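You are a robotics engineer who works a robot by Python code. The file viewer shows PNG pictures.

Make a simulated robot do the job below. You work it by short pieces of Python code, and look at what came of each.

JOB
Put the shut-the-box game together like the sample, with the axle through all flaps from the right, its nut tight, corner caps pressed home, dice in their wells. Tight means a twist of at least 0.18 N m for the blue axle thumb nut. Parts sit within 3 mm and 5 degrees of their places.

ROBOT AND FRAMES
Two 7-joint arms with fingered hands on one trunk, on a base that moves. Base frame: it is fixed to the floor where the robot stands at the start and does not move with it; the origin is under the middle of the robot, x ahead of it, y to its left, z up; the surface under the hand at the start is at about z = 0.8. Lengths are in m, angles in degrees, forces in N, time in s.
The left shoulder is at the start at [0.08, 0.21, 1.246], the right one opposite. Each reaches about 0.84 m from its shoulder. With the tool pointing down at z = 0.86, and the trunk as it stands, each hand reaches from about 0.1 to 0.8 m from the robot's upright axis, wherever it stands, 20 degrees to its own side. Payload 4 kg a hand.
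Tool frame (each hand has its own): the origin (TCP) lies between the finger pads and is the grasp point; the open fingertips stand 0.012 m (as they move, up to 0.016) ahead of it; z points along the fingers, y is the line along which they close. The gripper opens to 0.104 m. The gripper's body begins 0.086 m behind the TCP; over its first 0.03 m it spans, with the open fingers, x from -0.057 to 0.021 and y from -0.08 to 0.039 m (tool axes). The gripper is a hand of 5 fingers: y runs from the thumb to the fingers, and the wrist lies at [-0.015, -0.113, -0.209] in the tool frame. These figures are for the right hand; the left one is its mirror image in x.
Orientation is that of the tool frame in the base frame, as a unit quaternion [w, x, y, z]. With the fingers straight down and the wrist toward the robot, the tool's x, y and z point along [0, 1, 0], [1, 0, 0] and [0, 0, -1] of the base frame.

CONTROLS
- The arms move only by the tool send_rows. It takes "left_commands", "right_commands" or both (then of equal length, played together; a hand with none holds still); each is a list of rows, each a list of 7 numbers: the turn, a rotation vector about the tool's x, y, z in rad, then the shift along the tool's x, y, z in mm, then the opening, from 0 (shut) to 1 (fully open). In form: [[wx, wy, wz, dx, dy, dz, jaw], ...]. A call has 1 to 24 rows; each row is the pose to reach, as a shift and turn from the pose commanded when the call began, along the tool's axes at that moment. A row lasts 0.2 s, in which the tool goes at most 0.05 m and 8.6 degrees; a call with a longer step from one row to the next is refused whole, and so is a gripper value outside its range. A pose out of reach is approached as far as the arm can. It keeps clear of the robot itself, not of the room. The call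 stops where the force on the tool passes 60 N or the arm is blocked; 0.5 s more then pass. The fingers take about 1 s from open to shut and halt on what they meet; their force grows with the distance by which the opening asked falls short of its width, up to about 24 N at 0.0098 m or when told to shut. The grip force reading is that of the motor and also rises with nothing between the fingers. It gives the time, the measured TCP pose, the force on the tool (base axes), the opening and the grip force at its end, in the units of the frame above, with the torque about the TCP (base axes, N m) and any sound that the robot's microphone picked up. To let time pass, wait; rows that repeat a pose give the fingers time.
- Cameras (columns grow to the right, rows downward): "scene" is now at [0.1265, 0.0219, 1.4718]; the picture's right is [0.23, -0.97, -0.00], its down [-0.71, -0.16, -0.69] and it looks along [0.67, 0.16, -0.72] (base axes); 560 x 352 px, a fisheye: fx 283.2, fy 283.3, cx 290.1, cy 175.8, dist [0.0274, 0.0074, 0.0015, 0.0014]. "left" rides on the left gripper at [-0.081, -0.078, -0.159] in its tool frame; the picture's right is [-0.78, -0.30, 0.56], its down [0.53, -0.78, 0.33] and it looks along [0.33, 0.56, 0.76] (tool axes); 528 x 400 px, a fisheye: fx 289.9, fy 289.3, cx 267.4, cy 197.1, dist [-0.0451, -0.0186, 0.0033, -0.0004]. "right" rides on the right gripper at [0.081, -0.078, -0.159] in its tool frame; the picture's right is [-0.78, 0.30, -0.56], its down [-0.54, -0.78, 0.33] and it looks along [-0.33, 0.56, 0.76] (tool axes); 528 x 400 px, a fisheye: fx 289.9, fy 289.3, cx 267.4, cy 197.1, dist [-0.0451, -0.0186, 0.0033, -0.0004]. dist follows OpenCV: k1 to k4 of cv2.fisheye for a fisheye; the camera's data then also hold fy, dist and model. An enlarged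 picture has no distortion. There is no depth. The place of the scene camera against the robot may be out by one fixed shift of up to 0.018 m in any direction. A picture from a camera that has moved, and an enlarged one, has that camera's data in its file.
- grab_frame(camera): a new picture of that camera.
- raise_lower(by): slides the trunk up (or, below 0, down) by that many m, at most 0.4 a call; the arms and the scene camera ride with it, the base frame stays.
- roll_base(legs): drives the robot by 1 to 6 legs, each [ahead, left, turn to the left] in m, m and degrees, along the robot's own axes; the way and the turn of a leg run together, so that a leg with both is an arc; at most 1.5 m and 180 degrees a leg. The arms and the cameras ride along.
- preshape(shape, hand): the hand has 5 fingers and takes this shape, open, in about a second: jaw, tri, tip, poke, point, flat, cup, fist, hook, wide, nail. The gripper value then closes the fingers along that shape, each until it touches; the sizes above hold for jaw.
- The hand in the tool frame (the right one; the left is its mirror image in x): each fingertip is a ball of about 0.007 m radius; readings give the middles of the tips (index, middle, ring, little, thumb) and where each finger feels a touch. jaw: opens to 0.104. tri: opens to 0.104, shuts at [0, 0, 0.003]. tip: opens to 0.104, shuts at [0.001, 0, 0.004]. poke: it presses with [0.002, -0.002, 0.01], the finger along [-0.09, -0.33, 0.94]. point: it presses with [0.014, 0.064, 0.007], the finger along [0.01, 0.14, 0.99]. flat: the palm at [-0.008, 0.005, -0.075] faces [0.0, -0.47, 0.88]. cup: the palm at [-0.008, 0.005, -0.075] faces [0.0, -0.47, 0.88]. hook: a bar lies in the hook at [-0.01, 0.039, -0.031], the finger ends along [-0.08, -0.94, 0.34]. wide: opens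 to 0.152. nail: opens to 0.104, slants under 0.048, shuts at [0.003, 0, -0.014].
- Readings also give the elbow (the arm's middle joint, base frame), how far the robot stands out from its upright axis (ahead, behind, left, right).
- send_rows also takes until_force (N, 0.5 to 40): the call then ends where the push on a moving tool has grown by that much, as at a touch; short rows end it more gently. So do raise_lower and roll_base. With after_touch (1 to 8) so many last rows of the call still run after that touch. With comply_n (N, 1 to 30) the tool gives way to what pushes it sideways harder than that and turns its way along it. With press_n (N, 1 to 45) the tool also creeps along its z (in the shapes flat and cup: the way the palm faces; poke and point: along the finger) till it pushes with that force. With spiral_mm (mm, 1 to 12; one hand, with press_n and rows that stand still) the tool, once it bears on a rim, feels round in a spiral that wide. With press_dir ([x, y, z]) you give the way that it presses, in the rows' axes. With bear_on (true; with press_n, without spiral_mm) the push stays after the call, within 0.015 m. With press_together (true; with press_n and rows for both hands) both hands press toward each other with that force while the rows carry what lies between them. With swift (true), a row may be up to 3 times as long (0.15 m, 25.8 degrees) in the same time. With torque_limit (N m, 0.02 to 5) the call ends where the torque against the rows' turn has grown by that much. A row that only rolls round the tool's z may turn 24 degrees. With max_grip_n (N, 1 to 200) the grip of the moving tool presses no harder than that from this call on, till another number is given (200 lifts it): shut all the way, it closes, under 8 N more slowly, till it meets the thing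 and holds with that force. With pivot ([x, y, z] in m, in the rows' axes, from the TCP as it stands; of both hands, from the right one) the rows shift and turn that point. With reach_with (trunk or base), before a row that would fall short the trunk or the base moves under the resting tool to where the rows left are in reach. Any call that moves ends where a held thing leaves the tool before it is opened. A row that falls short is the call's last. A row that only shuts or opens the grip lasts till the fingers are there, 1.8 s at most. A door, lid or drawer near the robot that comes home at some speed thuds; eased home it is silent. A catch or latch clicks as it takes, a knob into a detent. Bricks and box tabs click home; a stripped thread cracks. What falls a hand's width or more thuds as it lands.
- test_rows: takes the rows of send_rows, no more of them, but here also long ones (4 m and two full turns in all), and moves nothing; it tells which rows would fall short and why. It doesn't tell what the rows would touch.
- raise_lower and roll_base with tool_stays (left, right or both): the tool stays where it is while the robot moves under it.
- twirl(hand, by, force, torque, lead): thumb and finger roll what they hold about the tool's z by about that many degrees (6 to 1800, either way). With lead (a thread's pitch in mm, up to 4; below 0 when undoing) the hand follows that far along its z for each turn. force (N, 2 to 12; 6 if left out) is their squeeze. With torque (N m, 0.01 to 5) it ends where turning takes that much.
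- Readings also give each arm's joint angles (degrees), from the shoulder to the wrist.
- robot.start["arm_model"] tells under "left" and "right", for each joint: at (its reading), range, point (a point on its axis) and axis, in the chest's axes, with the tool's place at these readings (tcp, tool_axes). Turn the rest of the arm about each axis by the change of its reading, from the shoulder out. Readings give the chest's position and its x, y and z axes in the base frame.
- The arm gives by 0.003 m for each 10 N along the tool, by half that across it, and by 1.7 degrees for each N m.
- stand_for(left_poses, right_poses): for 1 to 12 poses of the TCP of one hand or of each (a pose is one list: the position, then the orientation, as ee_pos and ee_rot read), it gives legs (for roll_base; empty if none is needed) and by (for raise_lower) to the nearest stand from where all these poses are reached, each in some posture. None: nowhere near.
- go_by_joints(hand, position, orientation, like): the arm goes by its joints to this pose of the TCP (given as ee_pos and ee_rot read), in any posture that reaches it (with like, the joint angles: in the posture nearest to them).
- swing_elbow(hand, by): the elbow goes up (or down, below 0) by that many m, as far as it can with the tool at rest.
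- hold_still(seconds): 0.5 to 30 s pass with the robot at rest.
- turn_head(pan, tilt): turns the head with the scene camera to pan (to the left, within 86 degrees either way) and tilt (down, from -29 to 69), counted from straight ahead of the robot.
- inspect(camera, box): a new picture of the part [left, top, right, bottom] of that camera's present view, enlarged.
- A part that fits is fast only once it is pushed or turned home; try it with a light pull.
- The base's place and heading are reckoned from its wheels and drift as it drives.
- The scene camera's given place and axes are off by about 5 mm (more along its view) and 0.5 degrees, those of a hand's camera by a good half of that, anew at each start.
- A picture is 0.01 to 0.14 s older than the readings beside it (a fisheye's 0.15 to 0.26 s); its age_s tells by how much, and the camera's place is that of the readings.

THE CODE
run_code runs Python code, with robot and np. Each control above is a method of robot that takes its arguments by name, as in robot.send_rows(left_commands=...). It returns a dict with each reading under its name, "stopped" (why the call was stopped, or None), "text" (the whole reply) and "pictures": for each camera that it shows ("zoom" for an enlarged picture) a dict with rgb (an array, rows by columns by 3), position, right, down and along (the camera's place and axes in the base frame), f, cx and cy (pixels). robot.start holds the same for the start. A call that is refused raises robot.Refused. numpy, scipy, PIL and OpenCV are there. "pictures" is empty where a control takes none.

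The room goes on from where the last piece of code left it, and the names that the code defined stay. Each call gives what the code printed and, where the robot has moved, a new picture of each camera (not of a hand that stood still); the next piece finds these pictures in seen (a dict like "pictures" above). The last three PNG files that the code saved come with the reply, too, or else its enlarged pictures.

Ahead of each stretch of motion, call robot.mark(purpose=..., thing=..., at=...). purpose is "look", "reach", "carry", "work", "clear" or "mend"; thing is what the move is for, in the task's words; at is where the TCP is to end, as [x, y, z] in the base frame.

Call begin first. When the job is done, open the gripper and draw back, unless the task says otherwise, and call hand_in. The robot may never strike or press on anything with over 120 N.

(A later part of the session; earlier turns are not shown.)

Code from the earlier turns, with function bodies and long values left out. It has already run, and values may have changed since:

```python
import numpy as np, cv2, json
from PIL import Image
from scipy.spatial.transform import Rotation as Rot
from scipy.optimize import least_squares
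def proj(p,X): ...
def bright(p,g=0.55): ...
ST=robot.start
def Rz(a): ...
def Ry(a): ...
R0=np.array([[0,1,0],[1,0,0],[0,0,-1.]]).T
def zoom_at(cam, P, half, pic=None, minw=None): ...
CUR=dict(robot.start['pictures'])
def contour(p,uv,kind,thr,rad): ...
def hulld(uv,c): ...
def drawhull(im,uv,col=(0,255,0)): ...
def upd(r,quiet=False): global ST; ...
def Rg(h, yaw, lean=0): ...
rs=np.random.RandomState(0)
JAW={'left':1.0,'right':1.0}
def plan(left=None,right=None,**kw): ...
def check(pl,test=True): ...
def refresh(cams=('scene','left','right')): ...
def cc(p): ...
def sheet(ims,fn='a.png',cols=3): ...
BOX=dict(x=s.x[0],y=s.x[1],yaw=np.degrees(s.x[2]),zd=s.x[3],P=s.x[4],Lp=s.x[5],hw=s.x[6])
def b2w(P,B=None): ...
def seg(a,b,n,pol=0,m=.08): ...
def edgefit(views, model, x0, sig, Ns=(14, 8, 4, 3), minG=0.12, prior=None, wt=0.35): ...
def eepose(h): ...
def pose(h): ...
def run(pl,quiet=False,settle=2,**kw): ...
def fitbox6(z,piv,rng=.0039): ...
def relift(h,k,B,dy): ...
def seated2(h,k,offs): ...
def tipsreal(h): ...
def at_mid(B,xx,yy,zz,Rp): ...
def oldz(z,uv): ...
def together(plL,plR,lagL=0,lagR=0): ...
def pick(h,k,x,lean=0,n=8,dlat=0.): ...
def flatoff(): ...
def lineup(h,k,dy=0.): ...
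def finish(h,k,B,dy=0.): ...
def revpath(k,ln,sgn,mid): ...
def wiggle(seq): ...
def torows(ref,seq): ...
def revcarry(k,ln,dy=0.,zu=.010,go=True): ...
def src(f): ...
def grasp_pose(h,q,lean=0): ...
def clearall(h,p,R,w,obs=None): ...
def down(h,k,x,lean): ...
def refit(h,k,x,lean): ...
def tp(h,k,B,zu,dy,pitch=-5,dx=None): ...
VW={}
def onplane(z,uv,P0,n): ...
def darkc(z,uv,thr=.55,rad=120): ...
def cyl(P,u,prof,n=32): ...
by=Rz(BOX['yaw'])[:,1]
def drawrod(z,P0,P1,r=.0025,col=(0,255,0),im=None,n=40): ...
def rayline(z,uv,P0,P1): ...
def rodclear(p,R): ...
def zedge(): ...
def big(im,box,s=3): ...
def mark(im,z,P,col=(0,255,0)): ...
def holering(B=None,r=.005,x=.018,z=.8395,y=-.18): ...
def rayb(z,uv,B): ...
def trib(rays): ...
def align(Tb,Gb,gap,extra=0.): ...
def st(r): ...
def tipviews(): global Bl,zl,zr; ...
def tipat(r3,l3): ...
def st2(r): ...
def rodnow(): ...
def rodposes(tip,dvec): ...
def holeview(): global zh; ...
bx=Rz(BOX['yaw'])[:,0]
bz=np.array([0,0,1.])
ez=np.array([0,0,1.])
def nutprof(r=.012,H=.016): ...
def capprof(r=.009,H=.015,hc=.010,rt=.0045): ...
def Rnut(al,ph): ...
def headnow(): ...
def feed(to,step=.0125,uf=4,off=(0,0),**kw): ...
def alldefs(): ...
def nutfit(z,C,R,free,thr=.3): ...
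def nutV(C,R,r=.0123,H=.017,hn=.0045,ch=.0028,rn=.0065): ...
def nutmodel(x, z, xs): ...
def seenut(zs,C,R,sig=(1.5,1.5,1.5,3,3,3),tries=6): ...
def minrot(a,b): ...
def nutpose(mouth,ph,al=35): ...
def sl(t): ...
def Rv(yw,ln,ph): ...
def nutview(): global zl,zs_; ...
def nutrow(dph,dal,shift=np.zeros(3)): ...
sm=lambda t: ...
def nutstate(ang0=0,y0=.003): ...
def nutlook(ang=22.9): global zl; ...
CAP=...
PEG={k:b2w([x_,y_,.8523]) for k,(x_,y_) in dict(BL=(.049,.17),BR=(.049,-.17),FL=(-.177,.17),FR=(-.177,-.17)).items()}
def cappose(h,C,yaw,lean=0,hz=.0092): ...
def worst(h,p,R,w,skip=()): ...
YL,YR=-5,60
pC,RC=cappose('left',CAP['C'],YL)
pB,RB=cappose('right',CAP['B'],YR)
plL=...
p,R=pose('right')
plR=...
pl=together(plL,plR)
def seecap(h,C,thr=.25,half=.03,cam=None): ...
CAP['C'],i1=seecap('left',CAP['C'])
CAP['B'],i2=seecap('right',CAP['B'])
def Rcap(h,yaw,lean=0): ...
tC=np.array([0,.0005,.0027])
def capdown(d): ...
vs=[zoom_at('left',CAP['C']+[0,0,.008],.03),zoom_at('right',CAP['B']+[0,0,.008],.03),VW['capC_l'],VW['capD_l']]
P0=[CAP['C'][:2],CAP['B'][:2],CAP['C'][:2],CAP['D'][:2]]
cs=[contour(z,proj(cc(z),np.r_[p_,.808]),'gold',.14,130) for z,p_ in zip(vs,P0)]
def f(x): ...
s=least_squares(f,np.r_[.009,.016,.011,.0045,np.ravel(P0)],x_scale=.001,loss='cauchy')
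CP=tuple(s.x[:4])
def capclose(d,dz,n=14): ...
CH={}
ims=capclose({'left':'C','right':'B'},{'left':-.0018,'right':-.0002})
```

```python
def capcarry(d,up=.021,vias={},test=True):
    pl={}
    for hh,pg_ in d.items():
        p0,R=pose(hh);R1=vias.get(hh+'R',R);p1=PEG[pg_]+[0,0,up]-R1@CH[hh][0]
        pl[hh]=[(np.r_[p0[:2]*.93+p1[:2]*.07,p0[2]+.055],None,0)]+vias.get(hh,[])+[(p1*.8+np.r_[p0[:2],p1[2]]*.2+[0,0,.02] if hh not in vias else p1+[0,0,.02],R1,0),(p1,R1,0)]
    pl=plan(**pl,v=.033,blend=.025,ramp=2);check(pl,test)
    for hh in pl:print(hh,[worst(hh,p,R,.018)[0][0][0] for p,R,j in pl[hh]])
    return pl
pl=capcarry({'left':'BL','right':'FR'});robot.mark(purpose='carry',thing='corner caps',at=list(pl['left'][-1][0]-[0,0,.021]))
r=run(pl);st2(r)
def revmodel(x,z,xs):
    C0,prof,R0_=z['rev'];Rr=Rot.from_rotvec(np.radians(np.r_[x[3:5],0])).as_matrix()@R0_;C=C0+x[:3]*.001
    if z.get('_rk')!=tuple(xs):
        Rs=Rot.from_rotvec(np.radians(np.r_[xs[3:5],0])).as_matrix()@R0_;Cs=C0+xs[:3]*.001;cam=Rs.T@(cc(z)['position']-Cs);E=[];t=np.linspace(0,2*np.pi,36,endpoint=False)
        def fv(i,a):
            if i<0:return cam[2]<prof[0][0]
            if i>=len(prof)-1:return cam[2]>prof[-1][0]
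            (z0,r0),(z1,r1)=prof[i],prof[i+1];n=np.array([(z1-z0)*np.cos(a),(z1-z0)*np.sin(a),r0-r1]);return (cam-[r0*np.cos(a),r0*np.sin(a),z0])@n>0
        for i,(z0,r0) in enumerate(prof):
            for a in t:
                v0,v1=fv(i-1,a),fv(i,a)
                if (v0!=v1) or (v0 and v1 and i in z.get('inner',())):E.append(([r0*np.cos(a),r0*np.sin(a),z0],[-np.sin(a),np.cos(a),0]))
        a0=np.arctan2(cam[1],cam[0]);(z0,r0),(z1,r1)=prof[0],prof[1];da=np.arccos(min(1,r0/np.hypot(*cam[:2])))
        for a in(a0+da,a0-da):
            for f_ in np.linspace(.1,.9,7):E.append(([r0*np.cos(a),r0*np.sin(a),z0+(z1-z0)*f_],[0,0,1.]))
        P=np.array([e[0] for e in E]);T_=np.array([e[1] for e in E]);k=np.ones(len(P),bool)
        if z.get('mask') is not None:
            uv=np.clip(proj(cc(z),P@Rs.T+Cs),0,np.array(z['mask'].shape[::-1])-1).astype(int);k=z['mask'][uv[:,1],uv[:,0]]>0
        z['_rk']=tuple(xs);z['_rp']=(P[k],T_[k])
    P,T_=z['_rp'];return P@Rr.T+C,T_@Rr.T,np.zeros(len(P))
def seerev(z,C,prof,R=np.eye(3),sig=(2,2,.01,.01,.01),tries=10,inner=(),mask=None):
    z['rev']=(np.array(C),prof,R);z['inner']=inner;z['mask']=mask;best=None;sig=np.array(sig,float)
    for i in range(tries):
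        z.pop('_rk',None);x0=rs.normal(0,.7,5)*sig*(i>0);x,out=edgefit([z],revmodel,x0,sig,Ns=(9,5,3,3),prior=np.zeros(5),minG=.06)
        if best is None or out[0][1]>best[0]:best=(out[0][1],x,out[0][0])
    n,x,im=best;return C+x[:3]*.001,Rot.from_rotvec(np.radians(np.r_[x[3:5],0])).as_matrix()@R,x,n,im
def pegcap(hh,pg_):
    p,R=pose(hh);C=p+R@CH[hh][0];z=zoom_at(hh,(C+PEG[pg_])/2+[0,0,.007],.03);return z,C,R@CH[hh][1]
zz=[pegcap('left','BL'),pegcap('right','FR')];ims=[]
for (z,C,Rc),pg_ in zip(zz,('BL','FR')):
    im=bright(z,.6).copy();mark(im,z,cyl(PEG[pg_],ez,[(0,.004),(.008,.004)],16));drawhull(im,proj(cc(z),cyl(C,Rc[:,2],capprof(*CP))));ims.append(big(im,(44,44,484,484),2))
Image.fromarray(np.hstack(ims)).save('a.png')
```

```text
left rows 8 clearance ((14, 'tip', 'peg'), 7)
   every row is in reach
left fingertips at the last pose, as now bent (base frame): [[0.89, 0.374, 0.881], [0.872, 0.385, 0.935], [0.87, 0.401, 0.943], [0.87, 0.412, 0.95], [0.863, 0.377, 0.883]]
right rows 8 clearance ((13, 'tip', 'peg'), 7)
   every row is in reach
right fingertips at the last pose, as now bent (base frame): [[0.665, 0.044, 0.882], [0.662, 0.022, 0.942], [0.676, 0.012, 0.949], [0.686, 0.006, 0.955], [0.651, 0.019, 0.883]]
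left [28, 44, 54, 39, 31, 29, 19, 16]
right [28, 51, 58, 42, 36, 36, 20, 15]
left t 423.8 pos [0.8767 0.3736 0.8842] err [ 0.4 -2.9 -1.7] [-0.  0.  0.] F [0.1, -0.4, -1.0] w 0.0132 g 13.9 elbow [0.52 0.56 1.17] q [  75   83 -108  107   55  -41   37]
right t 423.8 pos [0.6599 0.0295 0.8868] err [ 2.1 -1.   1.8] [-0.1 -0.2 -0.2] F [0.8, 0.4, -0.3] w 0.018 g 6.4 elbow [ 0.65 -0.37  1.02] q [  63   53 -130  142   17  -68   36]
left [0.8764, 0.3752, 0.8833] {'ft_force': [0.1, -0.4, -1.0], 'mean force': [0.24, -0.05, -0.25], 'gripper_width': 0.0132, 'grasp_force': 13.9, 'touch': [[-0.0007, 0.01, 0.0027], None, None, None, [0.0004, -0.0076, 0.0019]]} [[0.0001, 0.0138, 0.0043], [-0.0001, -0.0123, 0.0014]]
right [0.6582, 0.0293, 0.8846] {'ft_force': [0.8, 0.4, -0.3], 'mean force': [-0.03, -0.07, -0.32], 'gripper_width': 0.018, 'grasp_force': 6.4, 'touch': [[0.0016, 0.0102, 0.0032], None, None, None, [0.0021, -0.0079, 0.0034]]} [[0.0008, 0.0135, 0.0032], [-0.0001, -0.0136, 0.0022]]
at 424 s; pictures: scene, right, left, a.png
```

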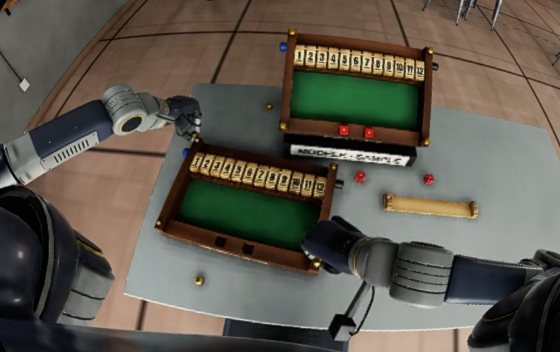

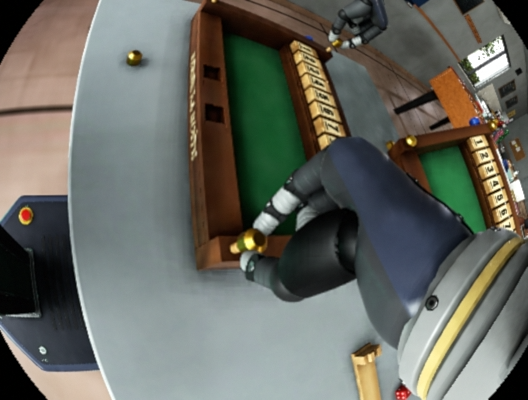

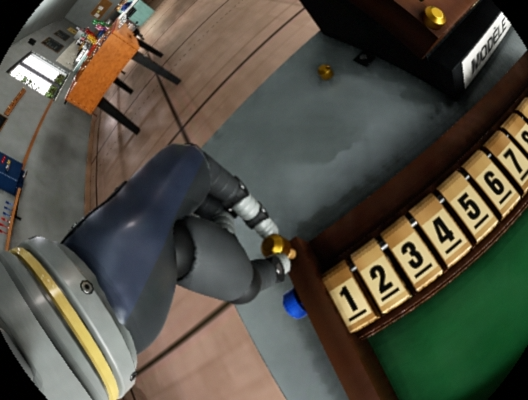

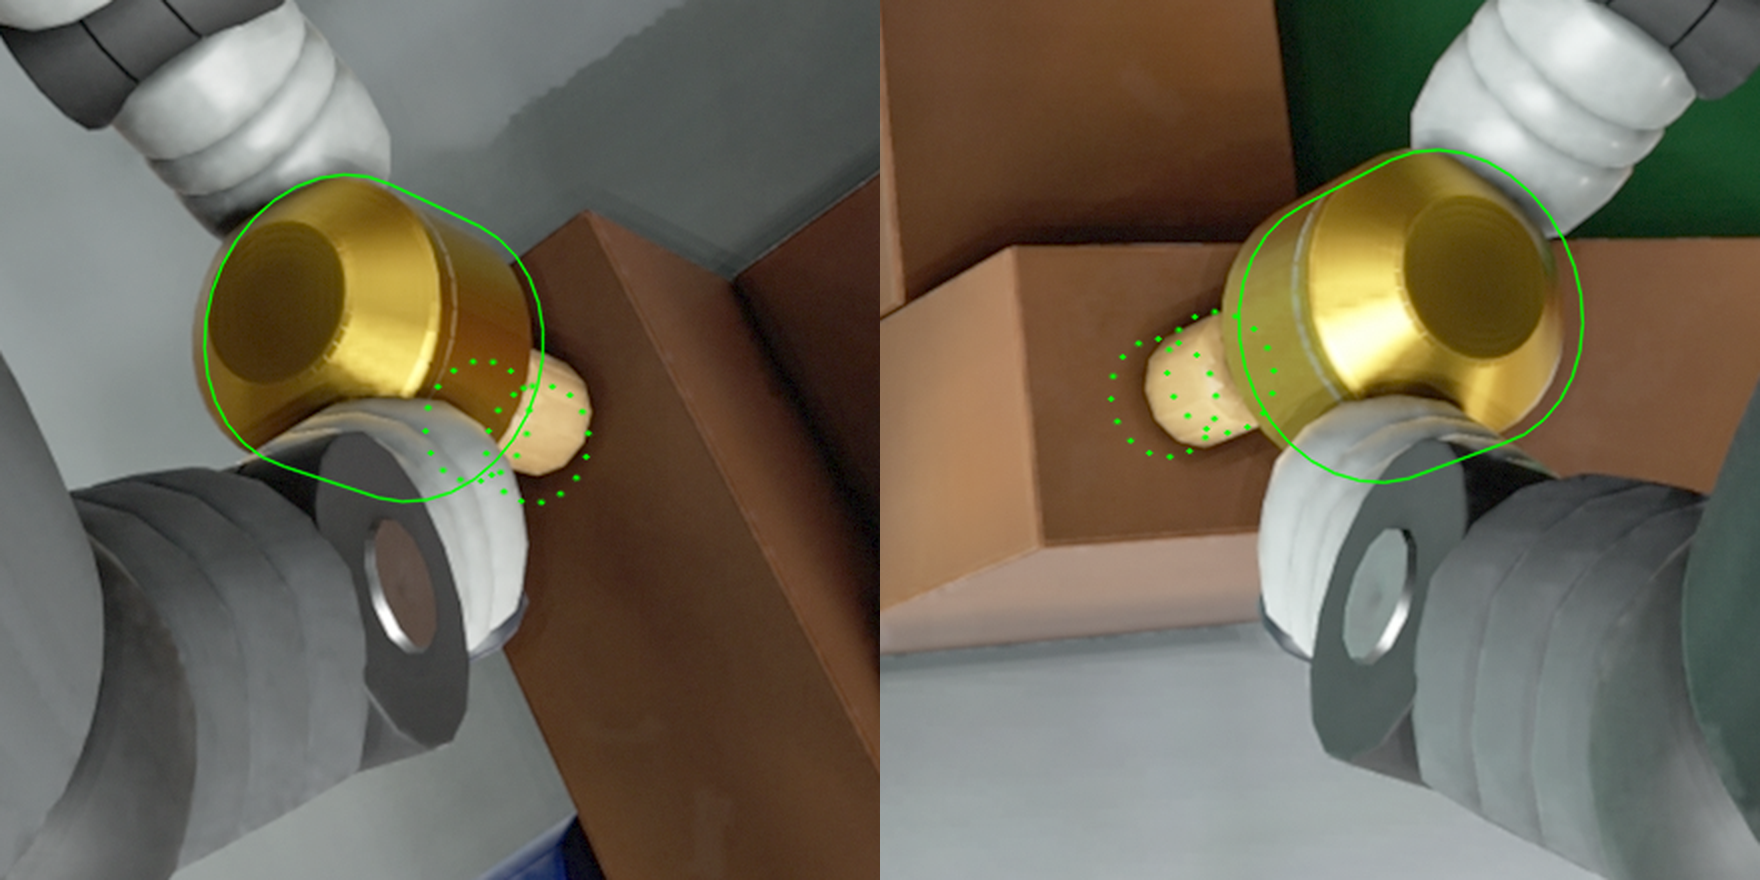

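```python
def notfinger(z):
    a=cv2.GaussianBlur(np.asarray(z['rgb']).astype(np.float32),(0,0),1);ch=(a[...,0]-a[...,2])/(a[...,0]+a[...,2]+20)
    return cv2.dilate((ch>.17).astype(np.uint8),np.ones((7,7)))
PEGP=[(0,.004),(.007,.004),(.008,.003)]
def capvspeg(hh,pg_):
    refresh([hh]);z,C,Rc=pegcap(hh,pg_);p,R=pose(hh);nf=notfinger(z)
    th=proj(cc(z),p+R@np.array(ST[hh+'_fingertips'][4]));yy,xx=np.mgrid[:nf.shape[0],:nf.shape[1]];rad=.0085*z['f']/np.linalg.norm(p-z['position'])
    nf=nf*((xx-th[0])**2+(yy-th[1])**2>rad**2)
    C2,R2,x,n,i1=seerev(z,C,capprof(*CP),Rc,sig=(1,1,.4,2,2),tries=8,inner=(1,2),mask=nf)
    CH[hh]=(R.T@(C2-p),R.T@R2);uv=np.c_[xx.ravel(),yy.ravel()];m=(hulld(proj(cc(z),cyl(C2,R2[:,2],capprof(*CP))),uv)>5).reshape(xx.shape)
    P2,_,x2,n2,i2=seerev(z,PEG[pg_],PEGP,sig=(2,2,.01,.01,.01),tries=14,mask=nf*m)
    d=C2-P2;print(hh,'cap-peg mm',np.round(d*1000,1),'tilt',np.round(np.degrees(R2[:2,2]),1),'n',n,n2,'fit',np.round(x,1),np.round(x2[:2],1))
    im=np.where(((i2[...,1]==255)&(i2[...,0]<60))[...,None]|((i2[...,0]==255)&(i2[...,1]<60))[...,None],i2,i1);return C2,R2,P2,big(im,(104,104,424,424),2)
o1=capvspeg('left','BL');o2=capvspeg('right','FR');Image.fromarray(np.hstack([o1[3],o2[3]])).save('a.png')
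```

```text
left cap-peg mm [-1.  -1.1 19.5] tilt [-0.7  0.6] n 54 21 fit [ 0.3  0.8  0.2 -0.5 -0.7] [ 1.6 -1. ]
right cap-peg mm [-1.6 -1.7 22.6] tilt [-0.6  2.7] n 52 29 fit [-1.  -0.1 -0.2 -2.6 -0.5] [2.8 0.6]
at 424 s; pictures: a.png
```

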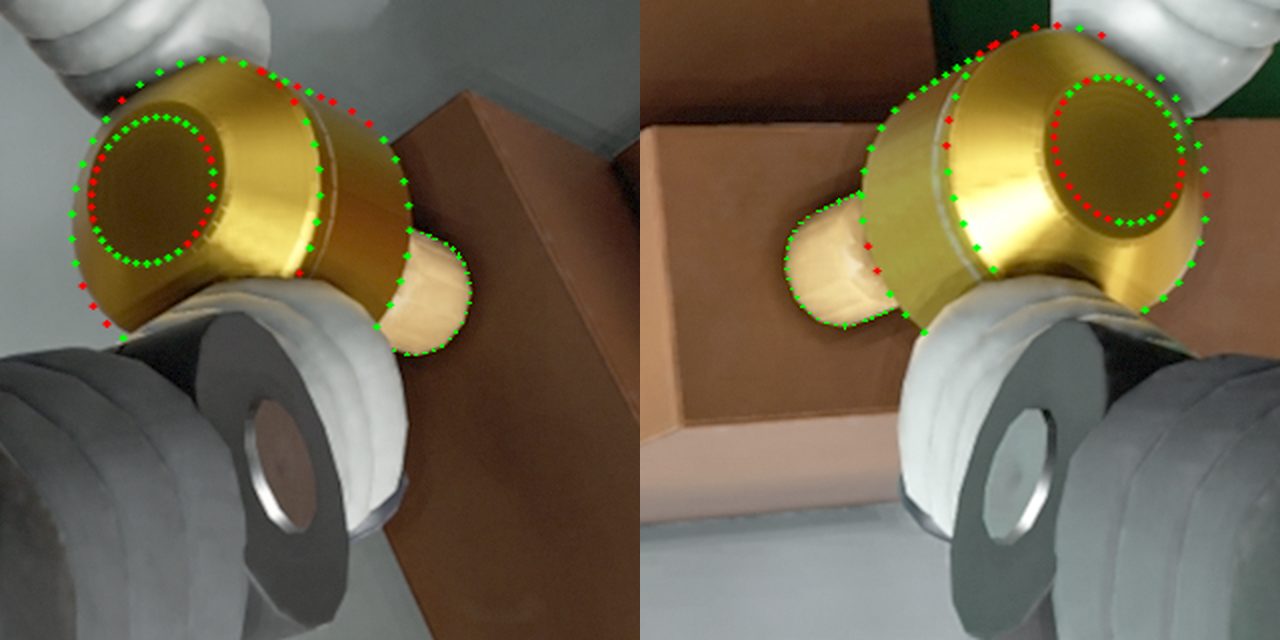

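```python
CP=(.00905,.015,.0105,.0051)
o1=capvspeg('left','BL');o2=capvspeg('right','FR')
def zbias(hh):return (eepose(hh)[0][2]-pose(hh)[0][2])/2
def capoff(hh,o):
    C2,R2,P2=o[:3];cam=cc(CUR[hh])['position'];dz=zbias(hh)     # camera height averaged with the arm's reading
    P3=cam+(P2-cam)*(cam[2]+dz-P2[2])/(cam[2]-P2[2]);return C2-P3
def capseq(hh,o,zs):
    d=capoff(hh,o);print(hh,'offset used',np.round(d*1000,1));p,R=pose(hh);Rf=minrot(o[1][:,2],ez);C=o[0];seq=[]
    for i,z_ in enumerate(zs):
        t=min(1,(i+1)/2);Rt=Rot.from_rotvec(Rot.from_matrix(Rf).as_rotvec()*t*.7).as_matrix();Cn_=C-np.r_[d[:2]*t,(d[2]-z_/1000)*(1 if i>1 else (i+1)/3)];seq.append((Cn_+Rt@(p-C),Rt@R,0))
    return seq
zs=[13,13,11.5,9.5,8,6.5,5,3.5,2,.5]
PL={'left':capseq('left',o1,zs),'right':capseq('right',o2,zs)};Z0={hh:(pose(hh)[0][2]+zbias(hh),capoff(hh,o)[2]) for hh,o in(('left',o1),('right',o2))}
robot.mark(purpose='work',thing='corner caps onto their pegs',at=list(PL['left'][-1][0]))
r=run(PL,until_force=3,max_grip_n=18);st2(r)
def capheight(hh):return round((Z0[hh][1]+pose(hh)[0][2]+zbias(hh)-Z0[hh][0])*1000,1)
print('cap bottoms above wall',capheight('left'),capheight('right'));refresh()
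sheet([bright(zoom_at('left',PEG['BL']+[0,0,.008],.03),.6),bright(zoom_at('right',PEG['FR']+[0,0,.008],.03),.6),bright(zoom_at('scene',PEG['BL'],.02),.6)])
```

```text
left cap-peg mm [-1.2 -1.  19.2] tilt [ 2.3 -0.5] n 66 20 fit [-0.2  0.1 -0.3  1.1  3. ] [ 1.6 -1. ]
right cap-peg mm [-1.5 -1.6 22.4] tilt [-0.7  1.4] n 56 27 fit [ 0.1  0.1 -0.2  1.2 -0. ] [2.7 0.6]
left offset used [-0.9 -0.8 18.8]
right offset used [-0.9 -1.4 21.3]
left t 426.5 pos [0.8761 0.3756 0.869 ] err [-1.2  1.1  3.1] [ 0.2  0.3 -0. ] F [0.8, -0.3, 1.1] w 0.0132 g 17.9 elbow [0.51 0.56 1.15] q [  76   80 -111  106   50  -39   38]
right t 426.5 pos [0.6601 0.0306 0.8677] err [-0.8 -0.1  1.8] [0.3 0.1 0. ] F [0.1, -1.4, 2.2] w 0.0154 g 10.9 elbow [ 0.64 -0.38  1.03] q [  66   54 -136  139   13  -61   37]
STOPPED: stopped in row 11 (right hand): the force on the tool changed by as much as was asked; the commanded pose now lies on the row's line, as far along as 
left [0.8771, 0.3764, 0.8681] {'ft_force': [0.8, -0.3, 1.1], 'gripper_width': 0.0132, 'grasp_force': 17.9, 'touch': [[-0.0002, 0.0102, 0.0032], None, None, None, [-0.0004, -0.0086, 0.0014]]} [[-0.0018, 0.0131, 0.0038], [-0.0011, -0.0124, 0.0016]]
right [0.6594, 0.0321, 0.8666] {'ft_force': [0.1, -1.4, 2.2], 'gripper_width': 0.0154, 'grasp_force': 10.9, 'touch': [[0.0021, 0.0085, 0.003], None, None, None, [0.0016, -0.0076, 0.0027]]} [[0.0007, 0.0131, 0.0029], [0.0002, -0.0133, 0.0027]]
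cap bottoms above wall 3.5 2.8
at 426 s; pictures: scene, right, left, a.png
```

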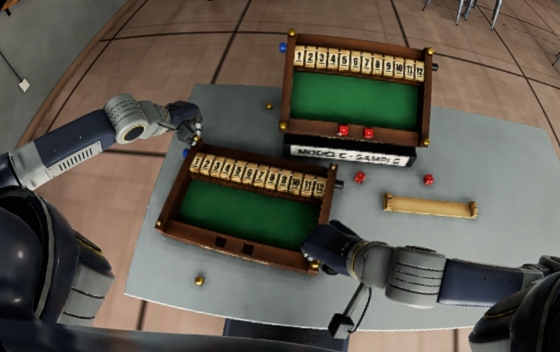

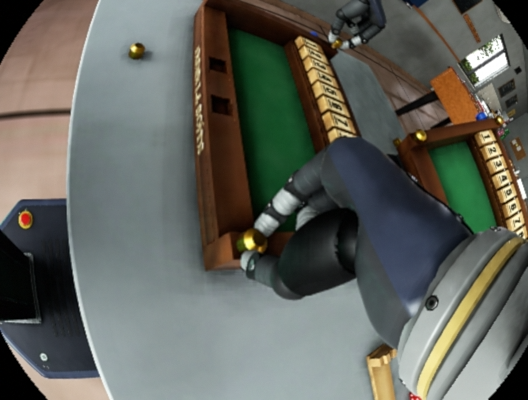

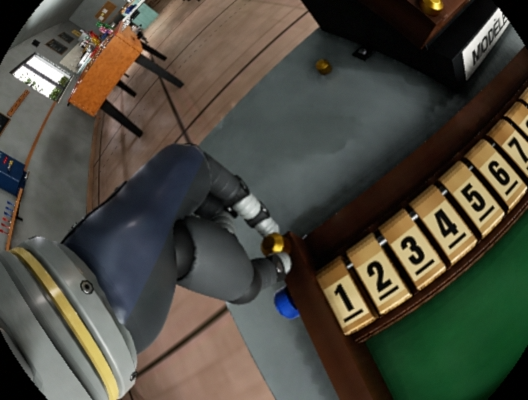

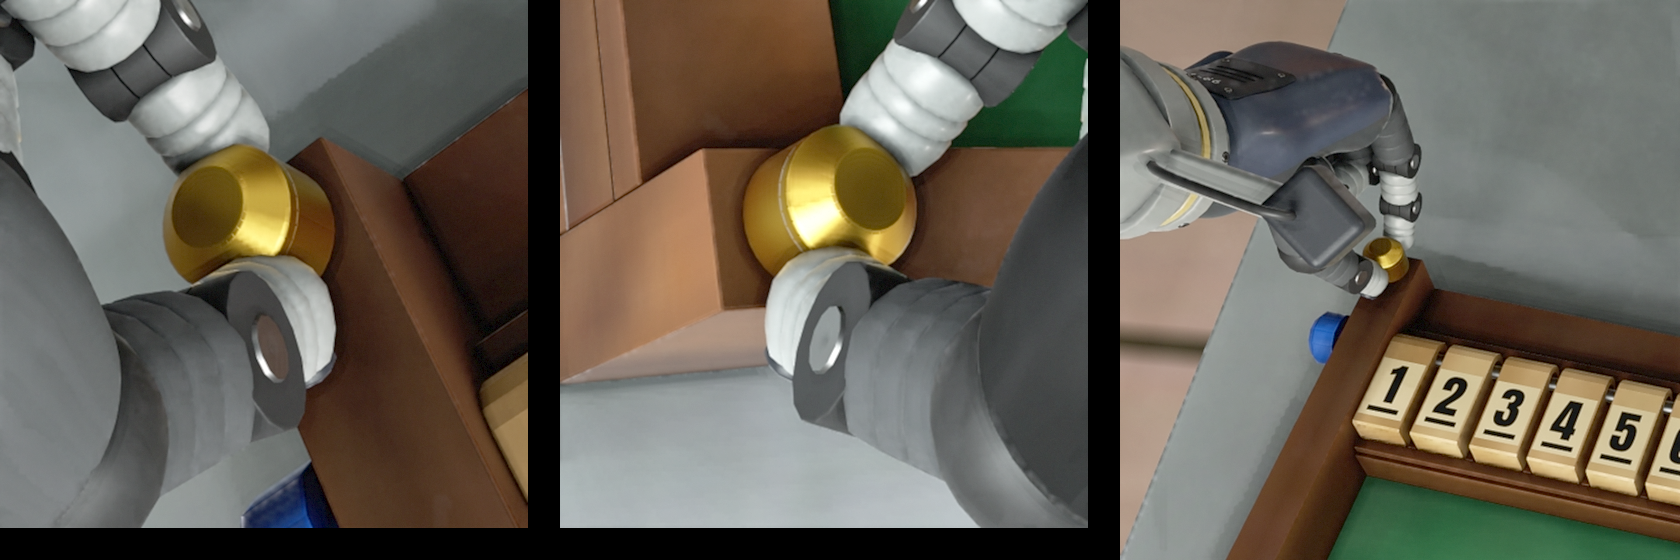

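```python
def downrows(hh,ds,j=0):
    p,R=pose(hh);return [(p-ez*d/1000,R,j) for d in ds]
def sounds(r):
    t=r['text'];print('tail:',t[t.index('head pan'):].split('\n')[1:])
robot.mark(purpose='work',thing='corner caps: press home',at=list(pose('left')[0]-ez*.003))
r=run({hh:downrows(hh,[1,3,5,7,8.5]) for hh in('left','right')},until_force=16,max_grip_n=200,settle=1);st2(r);sounds(r)
print('hand-based height',capheight('left'),capheight('right'));refresh()
sheet([bright(zoom_at('left',PEG['BL']+[0,0,.008],.03),.6),bright(zoom_at('right',PEG['FR']+[0,0,.008],.03),.6),bright(zoom_at('scene',PEG['BL'],.02),.6)])
```

```text
left t 428.1 pos [0.8773 0.3771 0.8643] err [1.2 1.5 3.8] [-0.   0.1 -0.1] F [-0.9, 1.8, 7.9] w 0.0125 g 24.4 elbow [0.51 0.56 1.15] q [  76   79 -111  106   49  -38   38]
right t 428.1 pos [0.6616 0.0316 0.8621] err [1.5 1.  2.9] [ 0.4 -0.4 -0. ] F [5.1, -4.7, 13.7] w 0.014 g 24.5 elbow [ 0.64 -0.38  1.03] q [  67   54 -137  138   12  -59   37]
left [0.8782, 0.3774, 0.8634] {'ft_force': [-0.9, 1.8, 7.9], 'gripper_width': 0.0125, 'grasp_force': 24.4, 'touch': [[-0.0016, 0.0099, 0.0029], None, None, None, [-0.0015, -0.009, 0.0047]]} [[-0.001, 0.0141, 0.0041], [-0.0008, -0.0112, 0.0025]]
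right [0.6601, 0.031, 0.862] {'ft_force': [5.1, -4.7, 13.7], 'gripper_width': 0.014, 'grasp_force': 24.5, 'touch': [[0.0022, 0.0096, 0.0052], None, None, None, [-0.0005, -0.0071, 0.001]]} [[0.0018, 0.0114, 0.003], [-0.0029, -0.0112, 0.0011]]
tail: []
hand-based height -1.2 -2.3
at 428 s; pictures: scene, right, left, a.png
```

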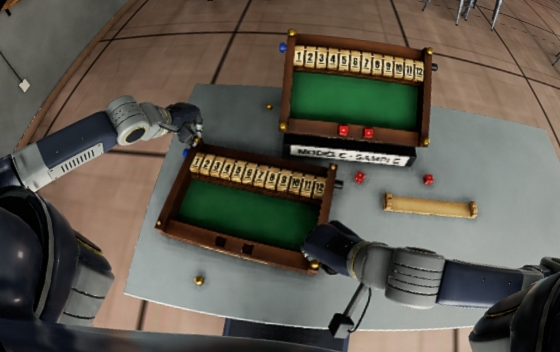

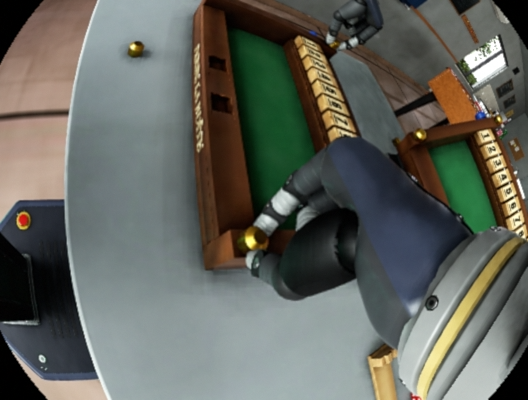

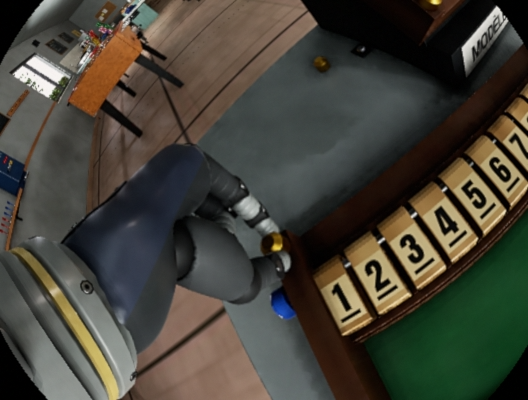

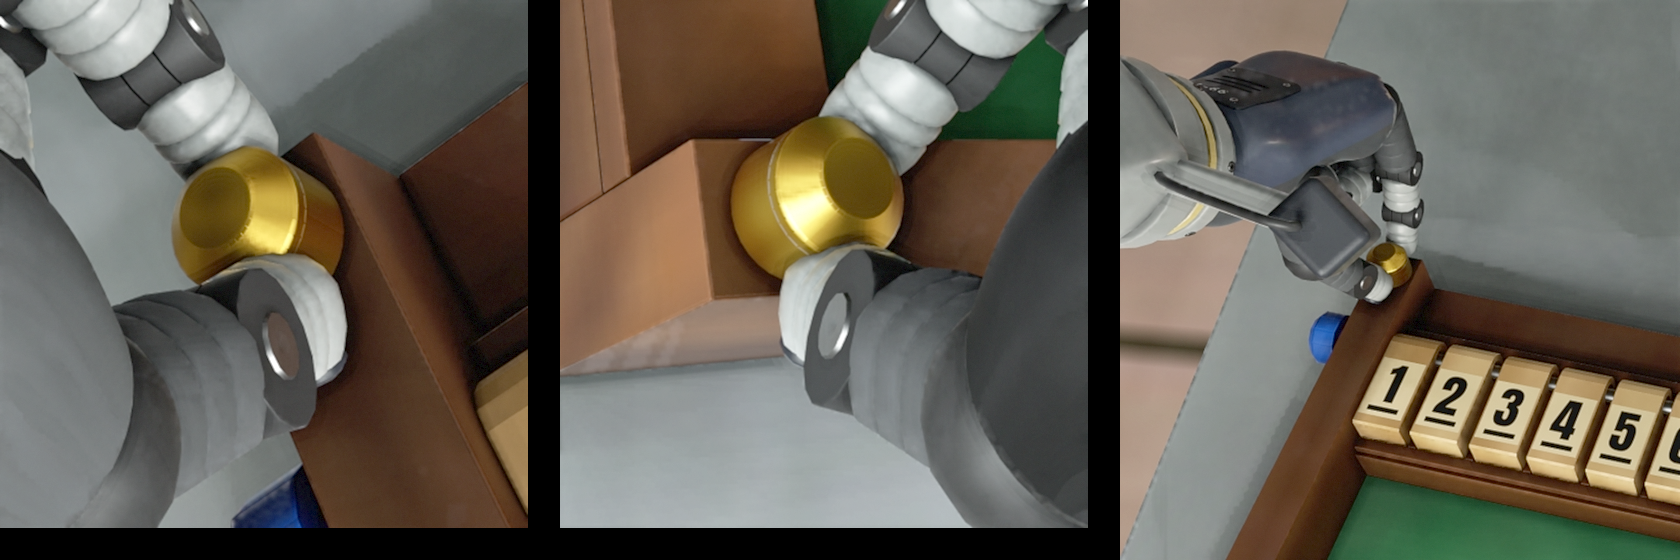

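```python
def wallmodel(x,z,xs):
    pg_=z['pg'];sx=1 if pg_[0]=='B' else -1;P0=PEG[pg_]
    if z.get('_wk')!=tuple(xs):
        E=seg([sx*.013,-.01,0],[sx*.013,.01,0],14,0,.08)+seg([sx*.013,-.01,0],[-sx*.035,-.01,0],24,0,.03)+seg([sx*.013,.01,0],[-sx*.035,.01,0],24,0,.03)
        P=np.array([e[0] for e in E])@Rz(BOX['yaw']).T;T_=np.array([e[1] for e in E])@Rz(BOX['yaw']).T;uv=proj(cc(z),P+P0+np.r_[xs[:2],0]*.001);H,W=z['wmask'].shape
        k=(uv>3).all(1)&(uv[:,0]<W-4)&(uv[:,1]<H-4);iu=np.clip(uv,0,[W-1,H-1]).astype(int);k&=z['wmask'][iu[:,1],iu[:,0]]>0;z['_wk']=tuple(xs);z['_wp']=(P[k],T_[k])
    P,T_=z['_wp'];return P@Rz(x[2]).T+P0+np.r_[x[:2],0]*.001,T_,np.zeros(len(P))
def seewall(z,pg_,occl=()):
    z['pg']=pg_;a=cv2.GaussianBlur(np.asarray(z['rgb']).astype(np.float32),(0,0),1);brown=((a[...,0]-a[...,1])/(a[...,0]+a[...,1]+10)>.15).astype(np.uint8);m=cv2.dilate(brown,np.ones((13,13)))
    yy,xx=np.mgrid[:m.shape[0],:m.shape[1]]
    for V in occl:m=m*(hulld(proj(cc(z),V),np.c_[xx.ravel(),yy.ravel()])>5).reshape(m.shape)
    z['wmask']=m;best=None
    for i in range(14):
        z.pop('_wk',None);x0=np.r_[rs.normal(0,1.8,2)*(i>0),0];x,out=edgefit([z],wallmodel,x0,[3,3,.2],Ns=(9,5,3,3),prior=np.zeros(3),minG=.05)
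        if best is None or out[0][1]>best[0]:best=(out[0][1],x,out[0][0])
    n,x,im=best;return PEG[pg_]+np.r_[x[:2],0]*.001,n,im
def fingers(hh):
    p,R=pose(hh);f=np.array(ST[hh+'_fingertips']);sph=np.array([[np.cos(a)*np.cos(b),np.sin(a)*np.cos(b),np.sin(b)] for a in np.linspace(0,6.28,9) for b in(-1,0,1)])*.0095
    return [np.vstack([p+R@f[4]+sph,p+R@[0,-.03,-.04]+sph*1.4]),np.vstack([p+R@f[0]+sph,p+R@[0,.04,-.04]+sph])]
def merge(i1,i2):
    k=((i2[...,1]==255)&(i2[...,0]<60))|((i2[...,0]==255)&(i2[...,1]<60));return np.where(k[...,None],i2,i1)
ims=[]
for (z,C,Rc),pg_,o in zip(zz,('BL','FR'),(o1,o2)):
    W_,n,im=seewall(z,pg_,[cyl(o[0],ez,capprof(*CP)),cyl(o[2],ez,PEGP)]);print(pg_,'peg - wall-based',np.round((o[2]-W_)@Rz(BOX['yaw'])*1000,2),n);ims.append(im)
def capgap(hh,pg_,cam=None,half=.03):
    cam=cam or hh;refresh([cam]);z=zoom_at(cam,PEG[pg_]+[0,0,.006],half);fg=fingers(hh)
    W_,n,i1=seewall(z,pg_,[cyl(PEG[pg_],ez,[(0,.011),(.017,.011)])]+fg);W_=W_+POFF.get(pg_[0],0)
    nf=notfinger(z);yy,xx=np.mgrid[:nf.shape[0],:nf.shape[1]];nf=nf*(hulld(proj(cc(z),fg[0]),np.c_[xx.ravel(),yy.ravel()])>0).reshape(nf.shape)
    C2,R2,x,n2,i2=seerev(z,W_,capprof(*CP),sig=(.15,.15,2,.3,.3),tries=10,inner=(1,2),mask=nf);print(pg_,cam,'cap above the wall mm',round(x[2],2),'side',np.round(x[:2],2),'n',n,n2);return merge(i1,i2)
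POFF={}
ims+=[capgap('left','BL'),capgap('right','FR')];sheet(ims,cols=2)
```

```text
BL peg - wall-based [ 2.21 -0.29 -0.  ] 32
FR peg - wall-based [-0.23  0.03  0.  ] 27
BL left cap above the wall mm 2.15 side [ 0.08 -0.08] n 19 23
FR right cap above the wall mm 0.83 side [-0.17  0.39] n 15 69
at 428 s; pictures: a.png
```

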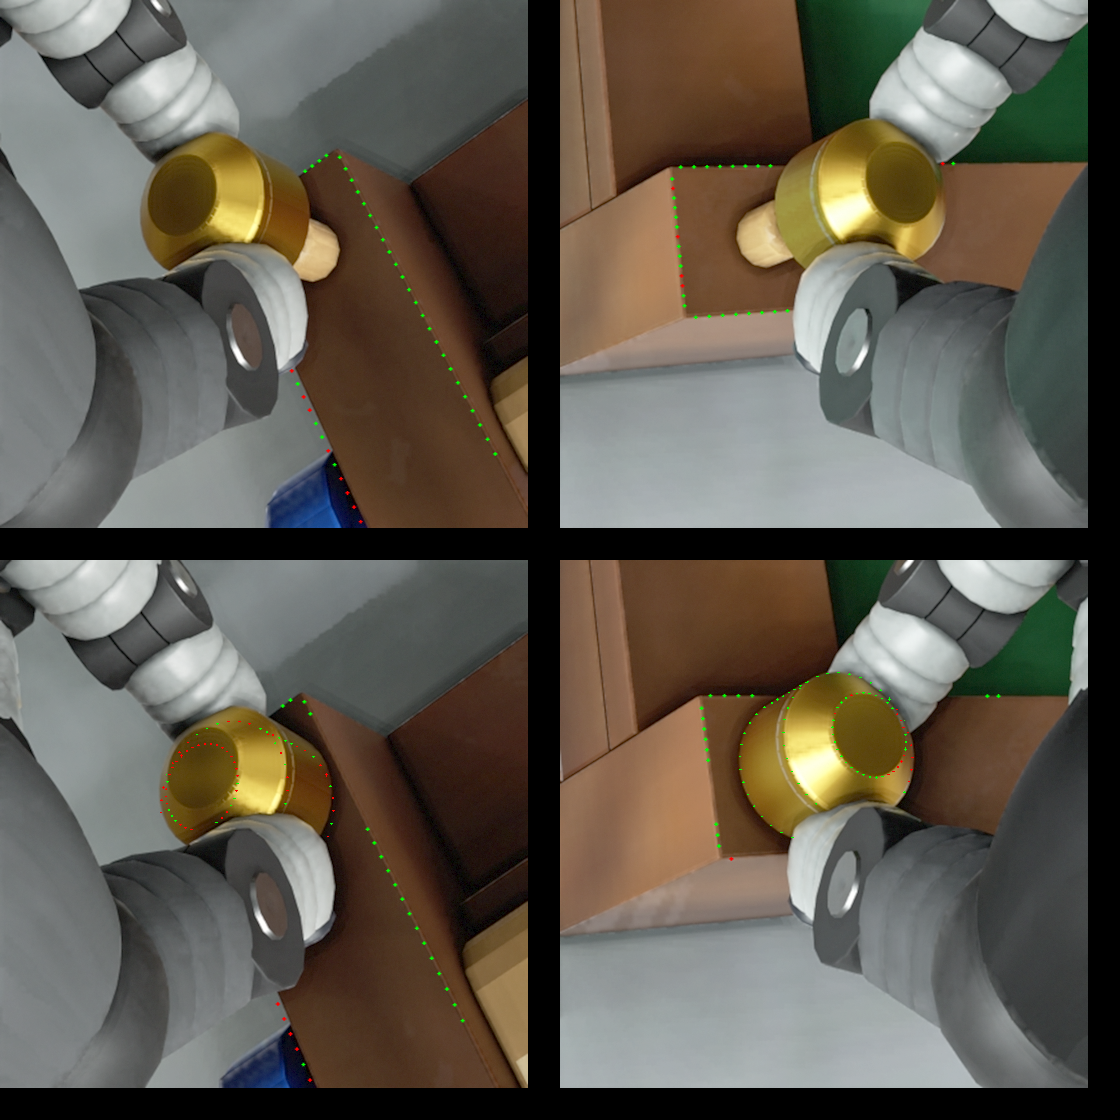

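```python
POFF={'B':bx*.0022-by*.0002,'F':-bx*.0002}
ims=[capgap('left','BL'),capgap('right','FR')];Image.fromarray(np.hstack([big(i,(104,84,424,404),3) for i in ims])).save('a.png')
z=zoom_at('right',PEG['BL']+[0,0,.006],.02);z2=zoom_at('scene',PEG['FR'],.02);sheet([bright(z,.6),bright(z2,.6)],'b.png')
```

```text
BL left cap above the wall mm 1.16 side [ 0.16 -0.17] n 19 49
FR right cap above the wall mm 1.16 side [-0.11  0.3 ] n 16 70
at 428 s; pictures: a.png, b.png
```

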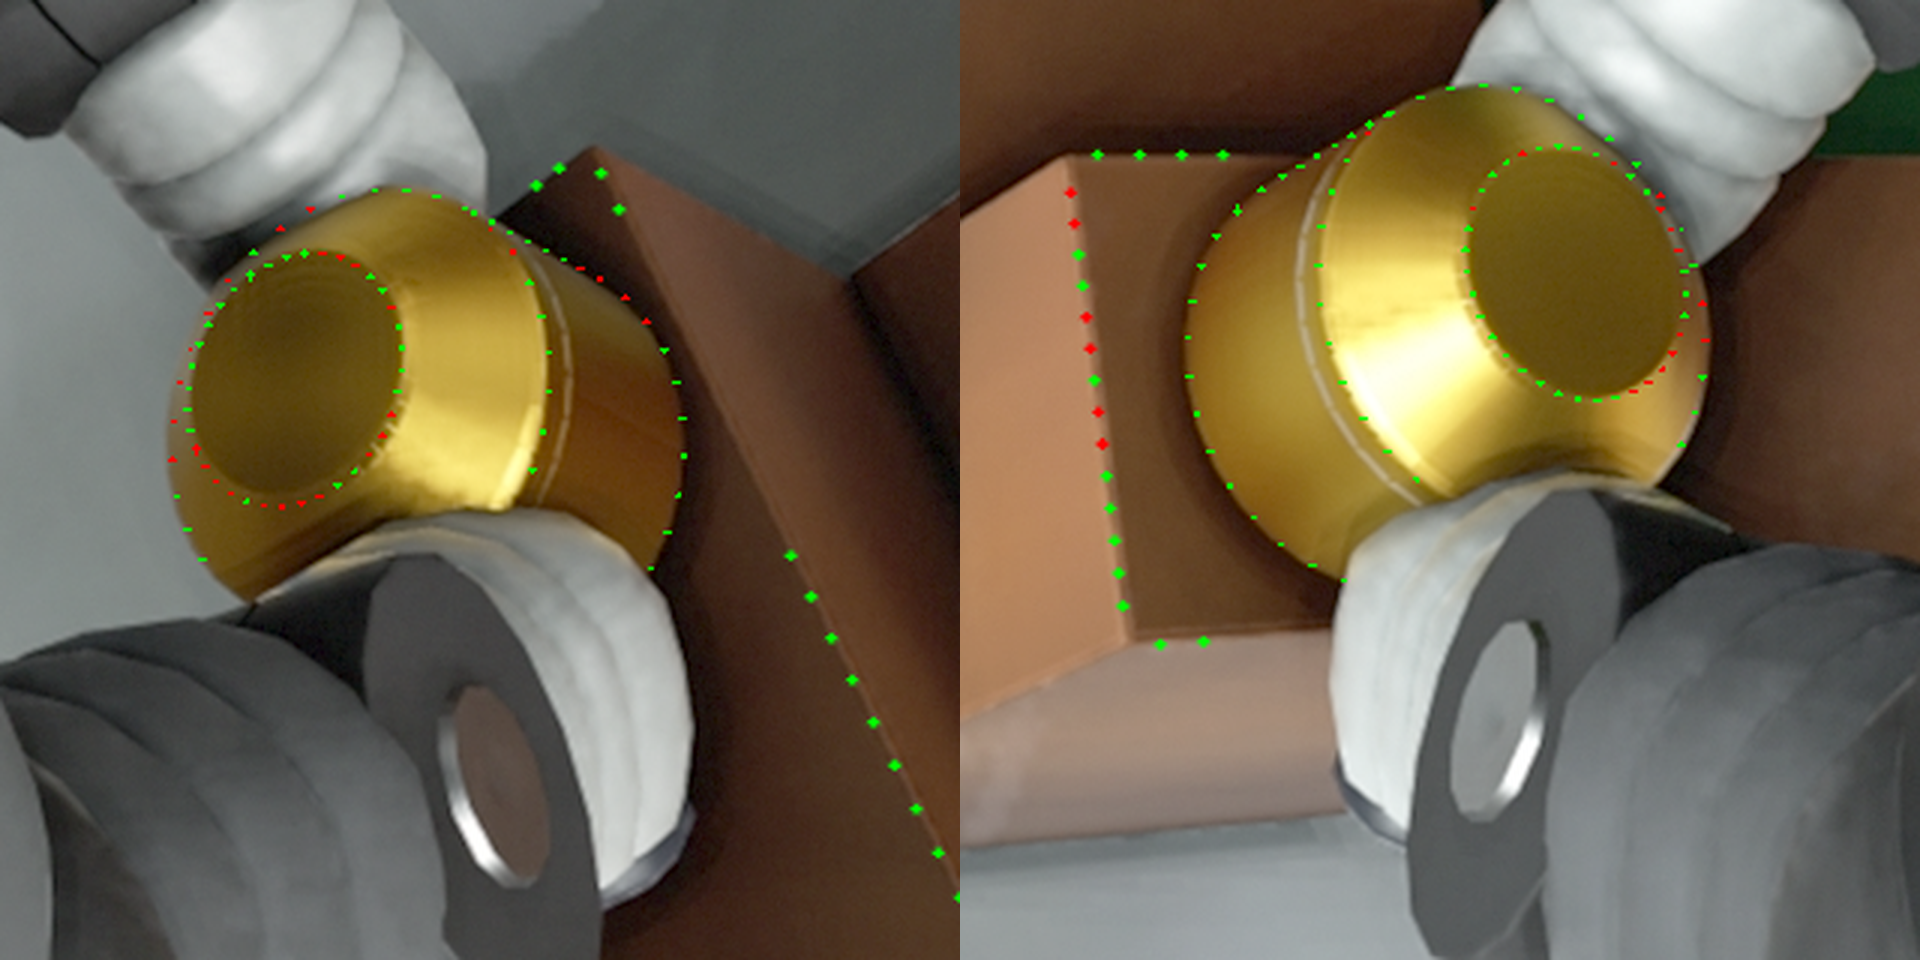

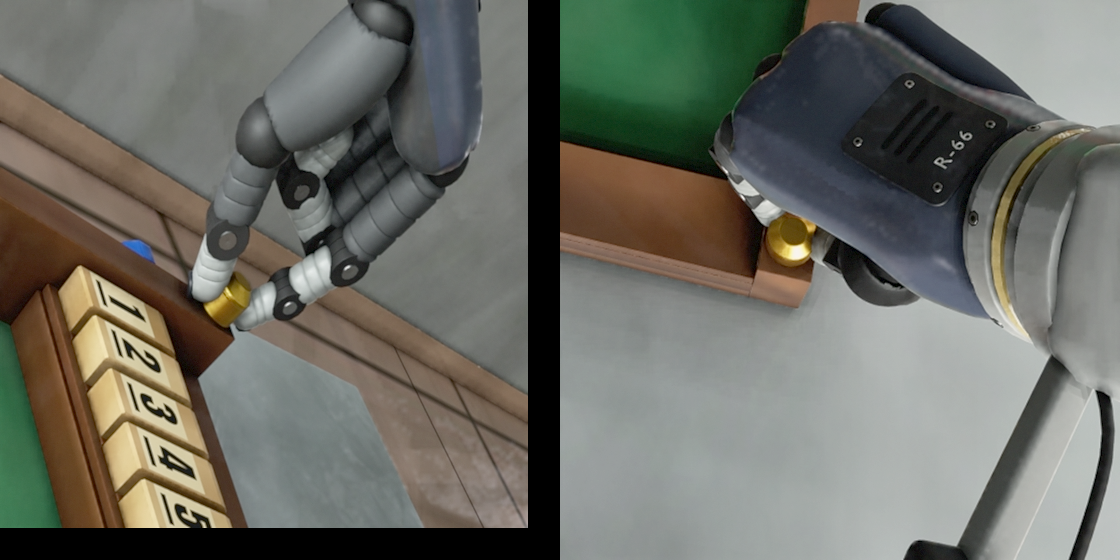

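```python
def toppress(d,N=25):
    pl={}
    for hh,pg_ in d.items():
        p,R=pose(hh);pm=(p+eepose(hh)[0])/2;f=np.array(ST[hh+'_fingertips'])[[0,4]];cx=p+R@np.r_[f[:,0].mean(),f[:,1].mean(),.003];o=cx-(p+R@[0,0,.003]);o[2]=0;b=p+o*.7
        zt=.8523+.016+.0103+(p[2]-pm[2]);at=lambda z_:np.r_[b[:2],z_]
        pl[hh]=[(p,R,.26),(at(p[2]+.006),R,.26),(at(zt-.001),R,.26),(at(zt+.005),R,.12),(at(zt+.005),R,0),(at(zt+.003),R,0),(at(zt+.001),R,0)]
    robot.mark(purpose='work',thing='corner caps: press home',at=list(list(pl.values())[0][-1][0]))
    r=run(pl,settle=0);st2(r);z0={hh:pose(hh)[0][2]+zbias(hh) for hh in d}
    r=upd(robot.send_rows(**{hh+'_commands':[[0,0,0,0,0,0,0]]*6 for hh in d},press_n=N));refresh();st2(r);sounds(r);print({hh:round((pose(hh)[0][2]+zbias(hh)-z0[hh])*1000,1) for hh in d});return r
r=toppress({'left':'BL','right':'FR'})
ims=[capgap('left','BL'),capgap('right','FR')];Image.fromarray(np.hstack([big(i,(104,84,424,404),3) for i in ims])).save('a.png')
```

```text
left t 432.6 pos [0.8775 0.3752 0.8787] err [-0.7 -1.2 -1.3] [-0.  -0.3  0.1] F [0.4, 1.0, 3.8] w 0.0 g 4.9 elbow [0.51 0.56 1.16] q [  76   81 -109  107   51  -40   38]
right t 432.6 pos [0.6619 0.0308 0.8782] err [-0.2 -0.6 -1.5] [-0.2  0.3  0. ] F [0.6, -1.2, 7.0] w 0.0 g 6.3 elbow [ 0.64 -0.38  1.03] q [  65   54 -133  141   15  -63   37]
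heard snap
left [0.8793, 0.3752, 0.8786] {'ft_force': [0.4, 1.0, 3.8], 'gripper_width': 0.0, 'grasp_force': 4.9} [[-0.0019, 0.003, 0.0037], [0.0018, -0.0048, 0.0021]]
right [0.6594, 0.032, 0.8773] {'ft_force': [0.6, -1.2, 7.0], 'gripper_width': 0.0, 'grasp_force': 6.3} [[0.0023, 0.0045, 0.0034], [-0.0015, -0.0056, 0.0034]]
left [0.8787, 0.3756, 0.8758] {'ft_force': [-0.6, 2.6, 25.5], 'mean force': [0.67, 2.64, 18.38], 'gripper_width': 0.0, 'grasp_force': 5.0, 'touch': [[0.0, 0.0019, 0.0074], None, None, None, [0.0003, -0.0045, 0.0063]]} [[-0.002, 0.002, 0.0031], [0.0008, -0.008, 0.0032]]
right [0.6591, 0.0329, 0.8771] {'ft_force': [1.8, -1.1, 22.0], 'mean force': [1.5, -2.06, 22.22], 'gripper_width': 0.0, 'grasp_force': 5.5, 'touch': [[0.0004, 0.0032, 0.0082], None, None, None, None]} [[0.0023, 0.0045, 0.0034], [-0.0026, -0.0064, 0.0034]]
tail: ['heard: snap']
{'left': np.float64(-3.2), 'right': np.float64(-0.9)}
BL left cap above the wall mm 0.33 side [ 0.06 -0.07] n 28 33
FR right cap above the wall mm -0.48 side [ 0.03 -0.19] n 15 37
at 434 s; pictures: scene, right, left, a.png
```

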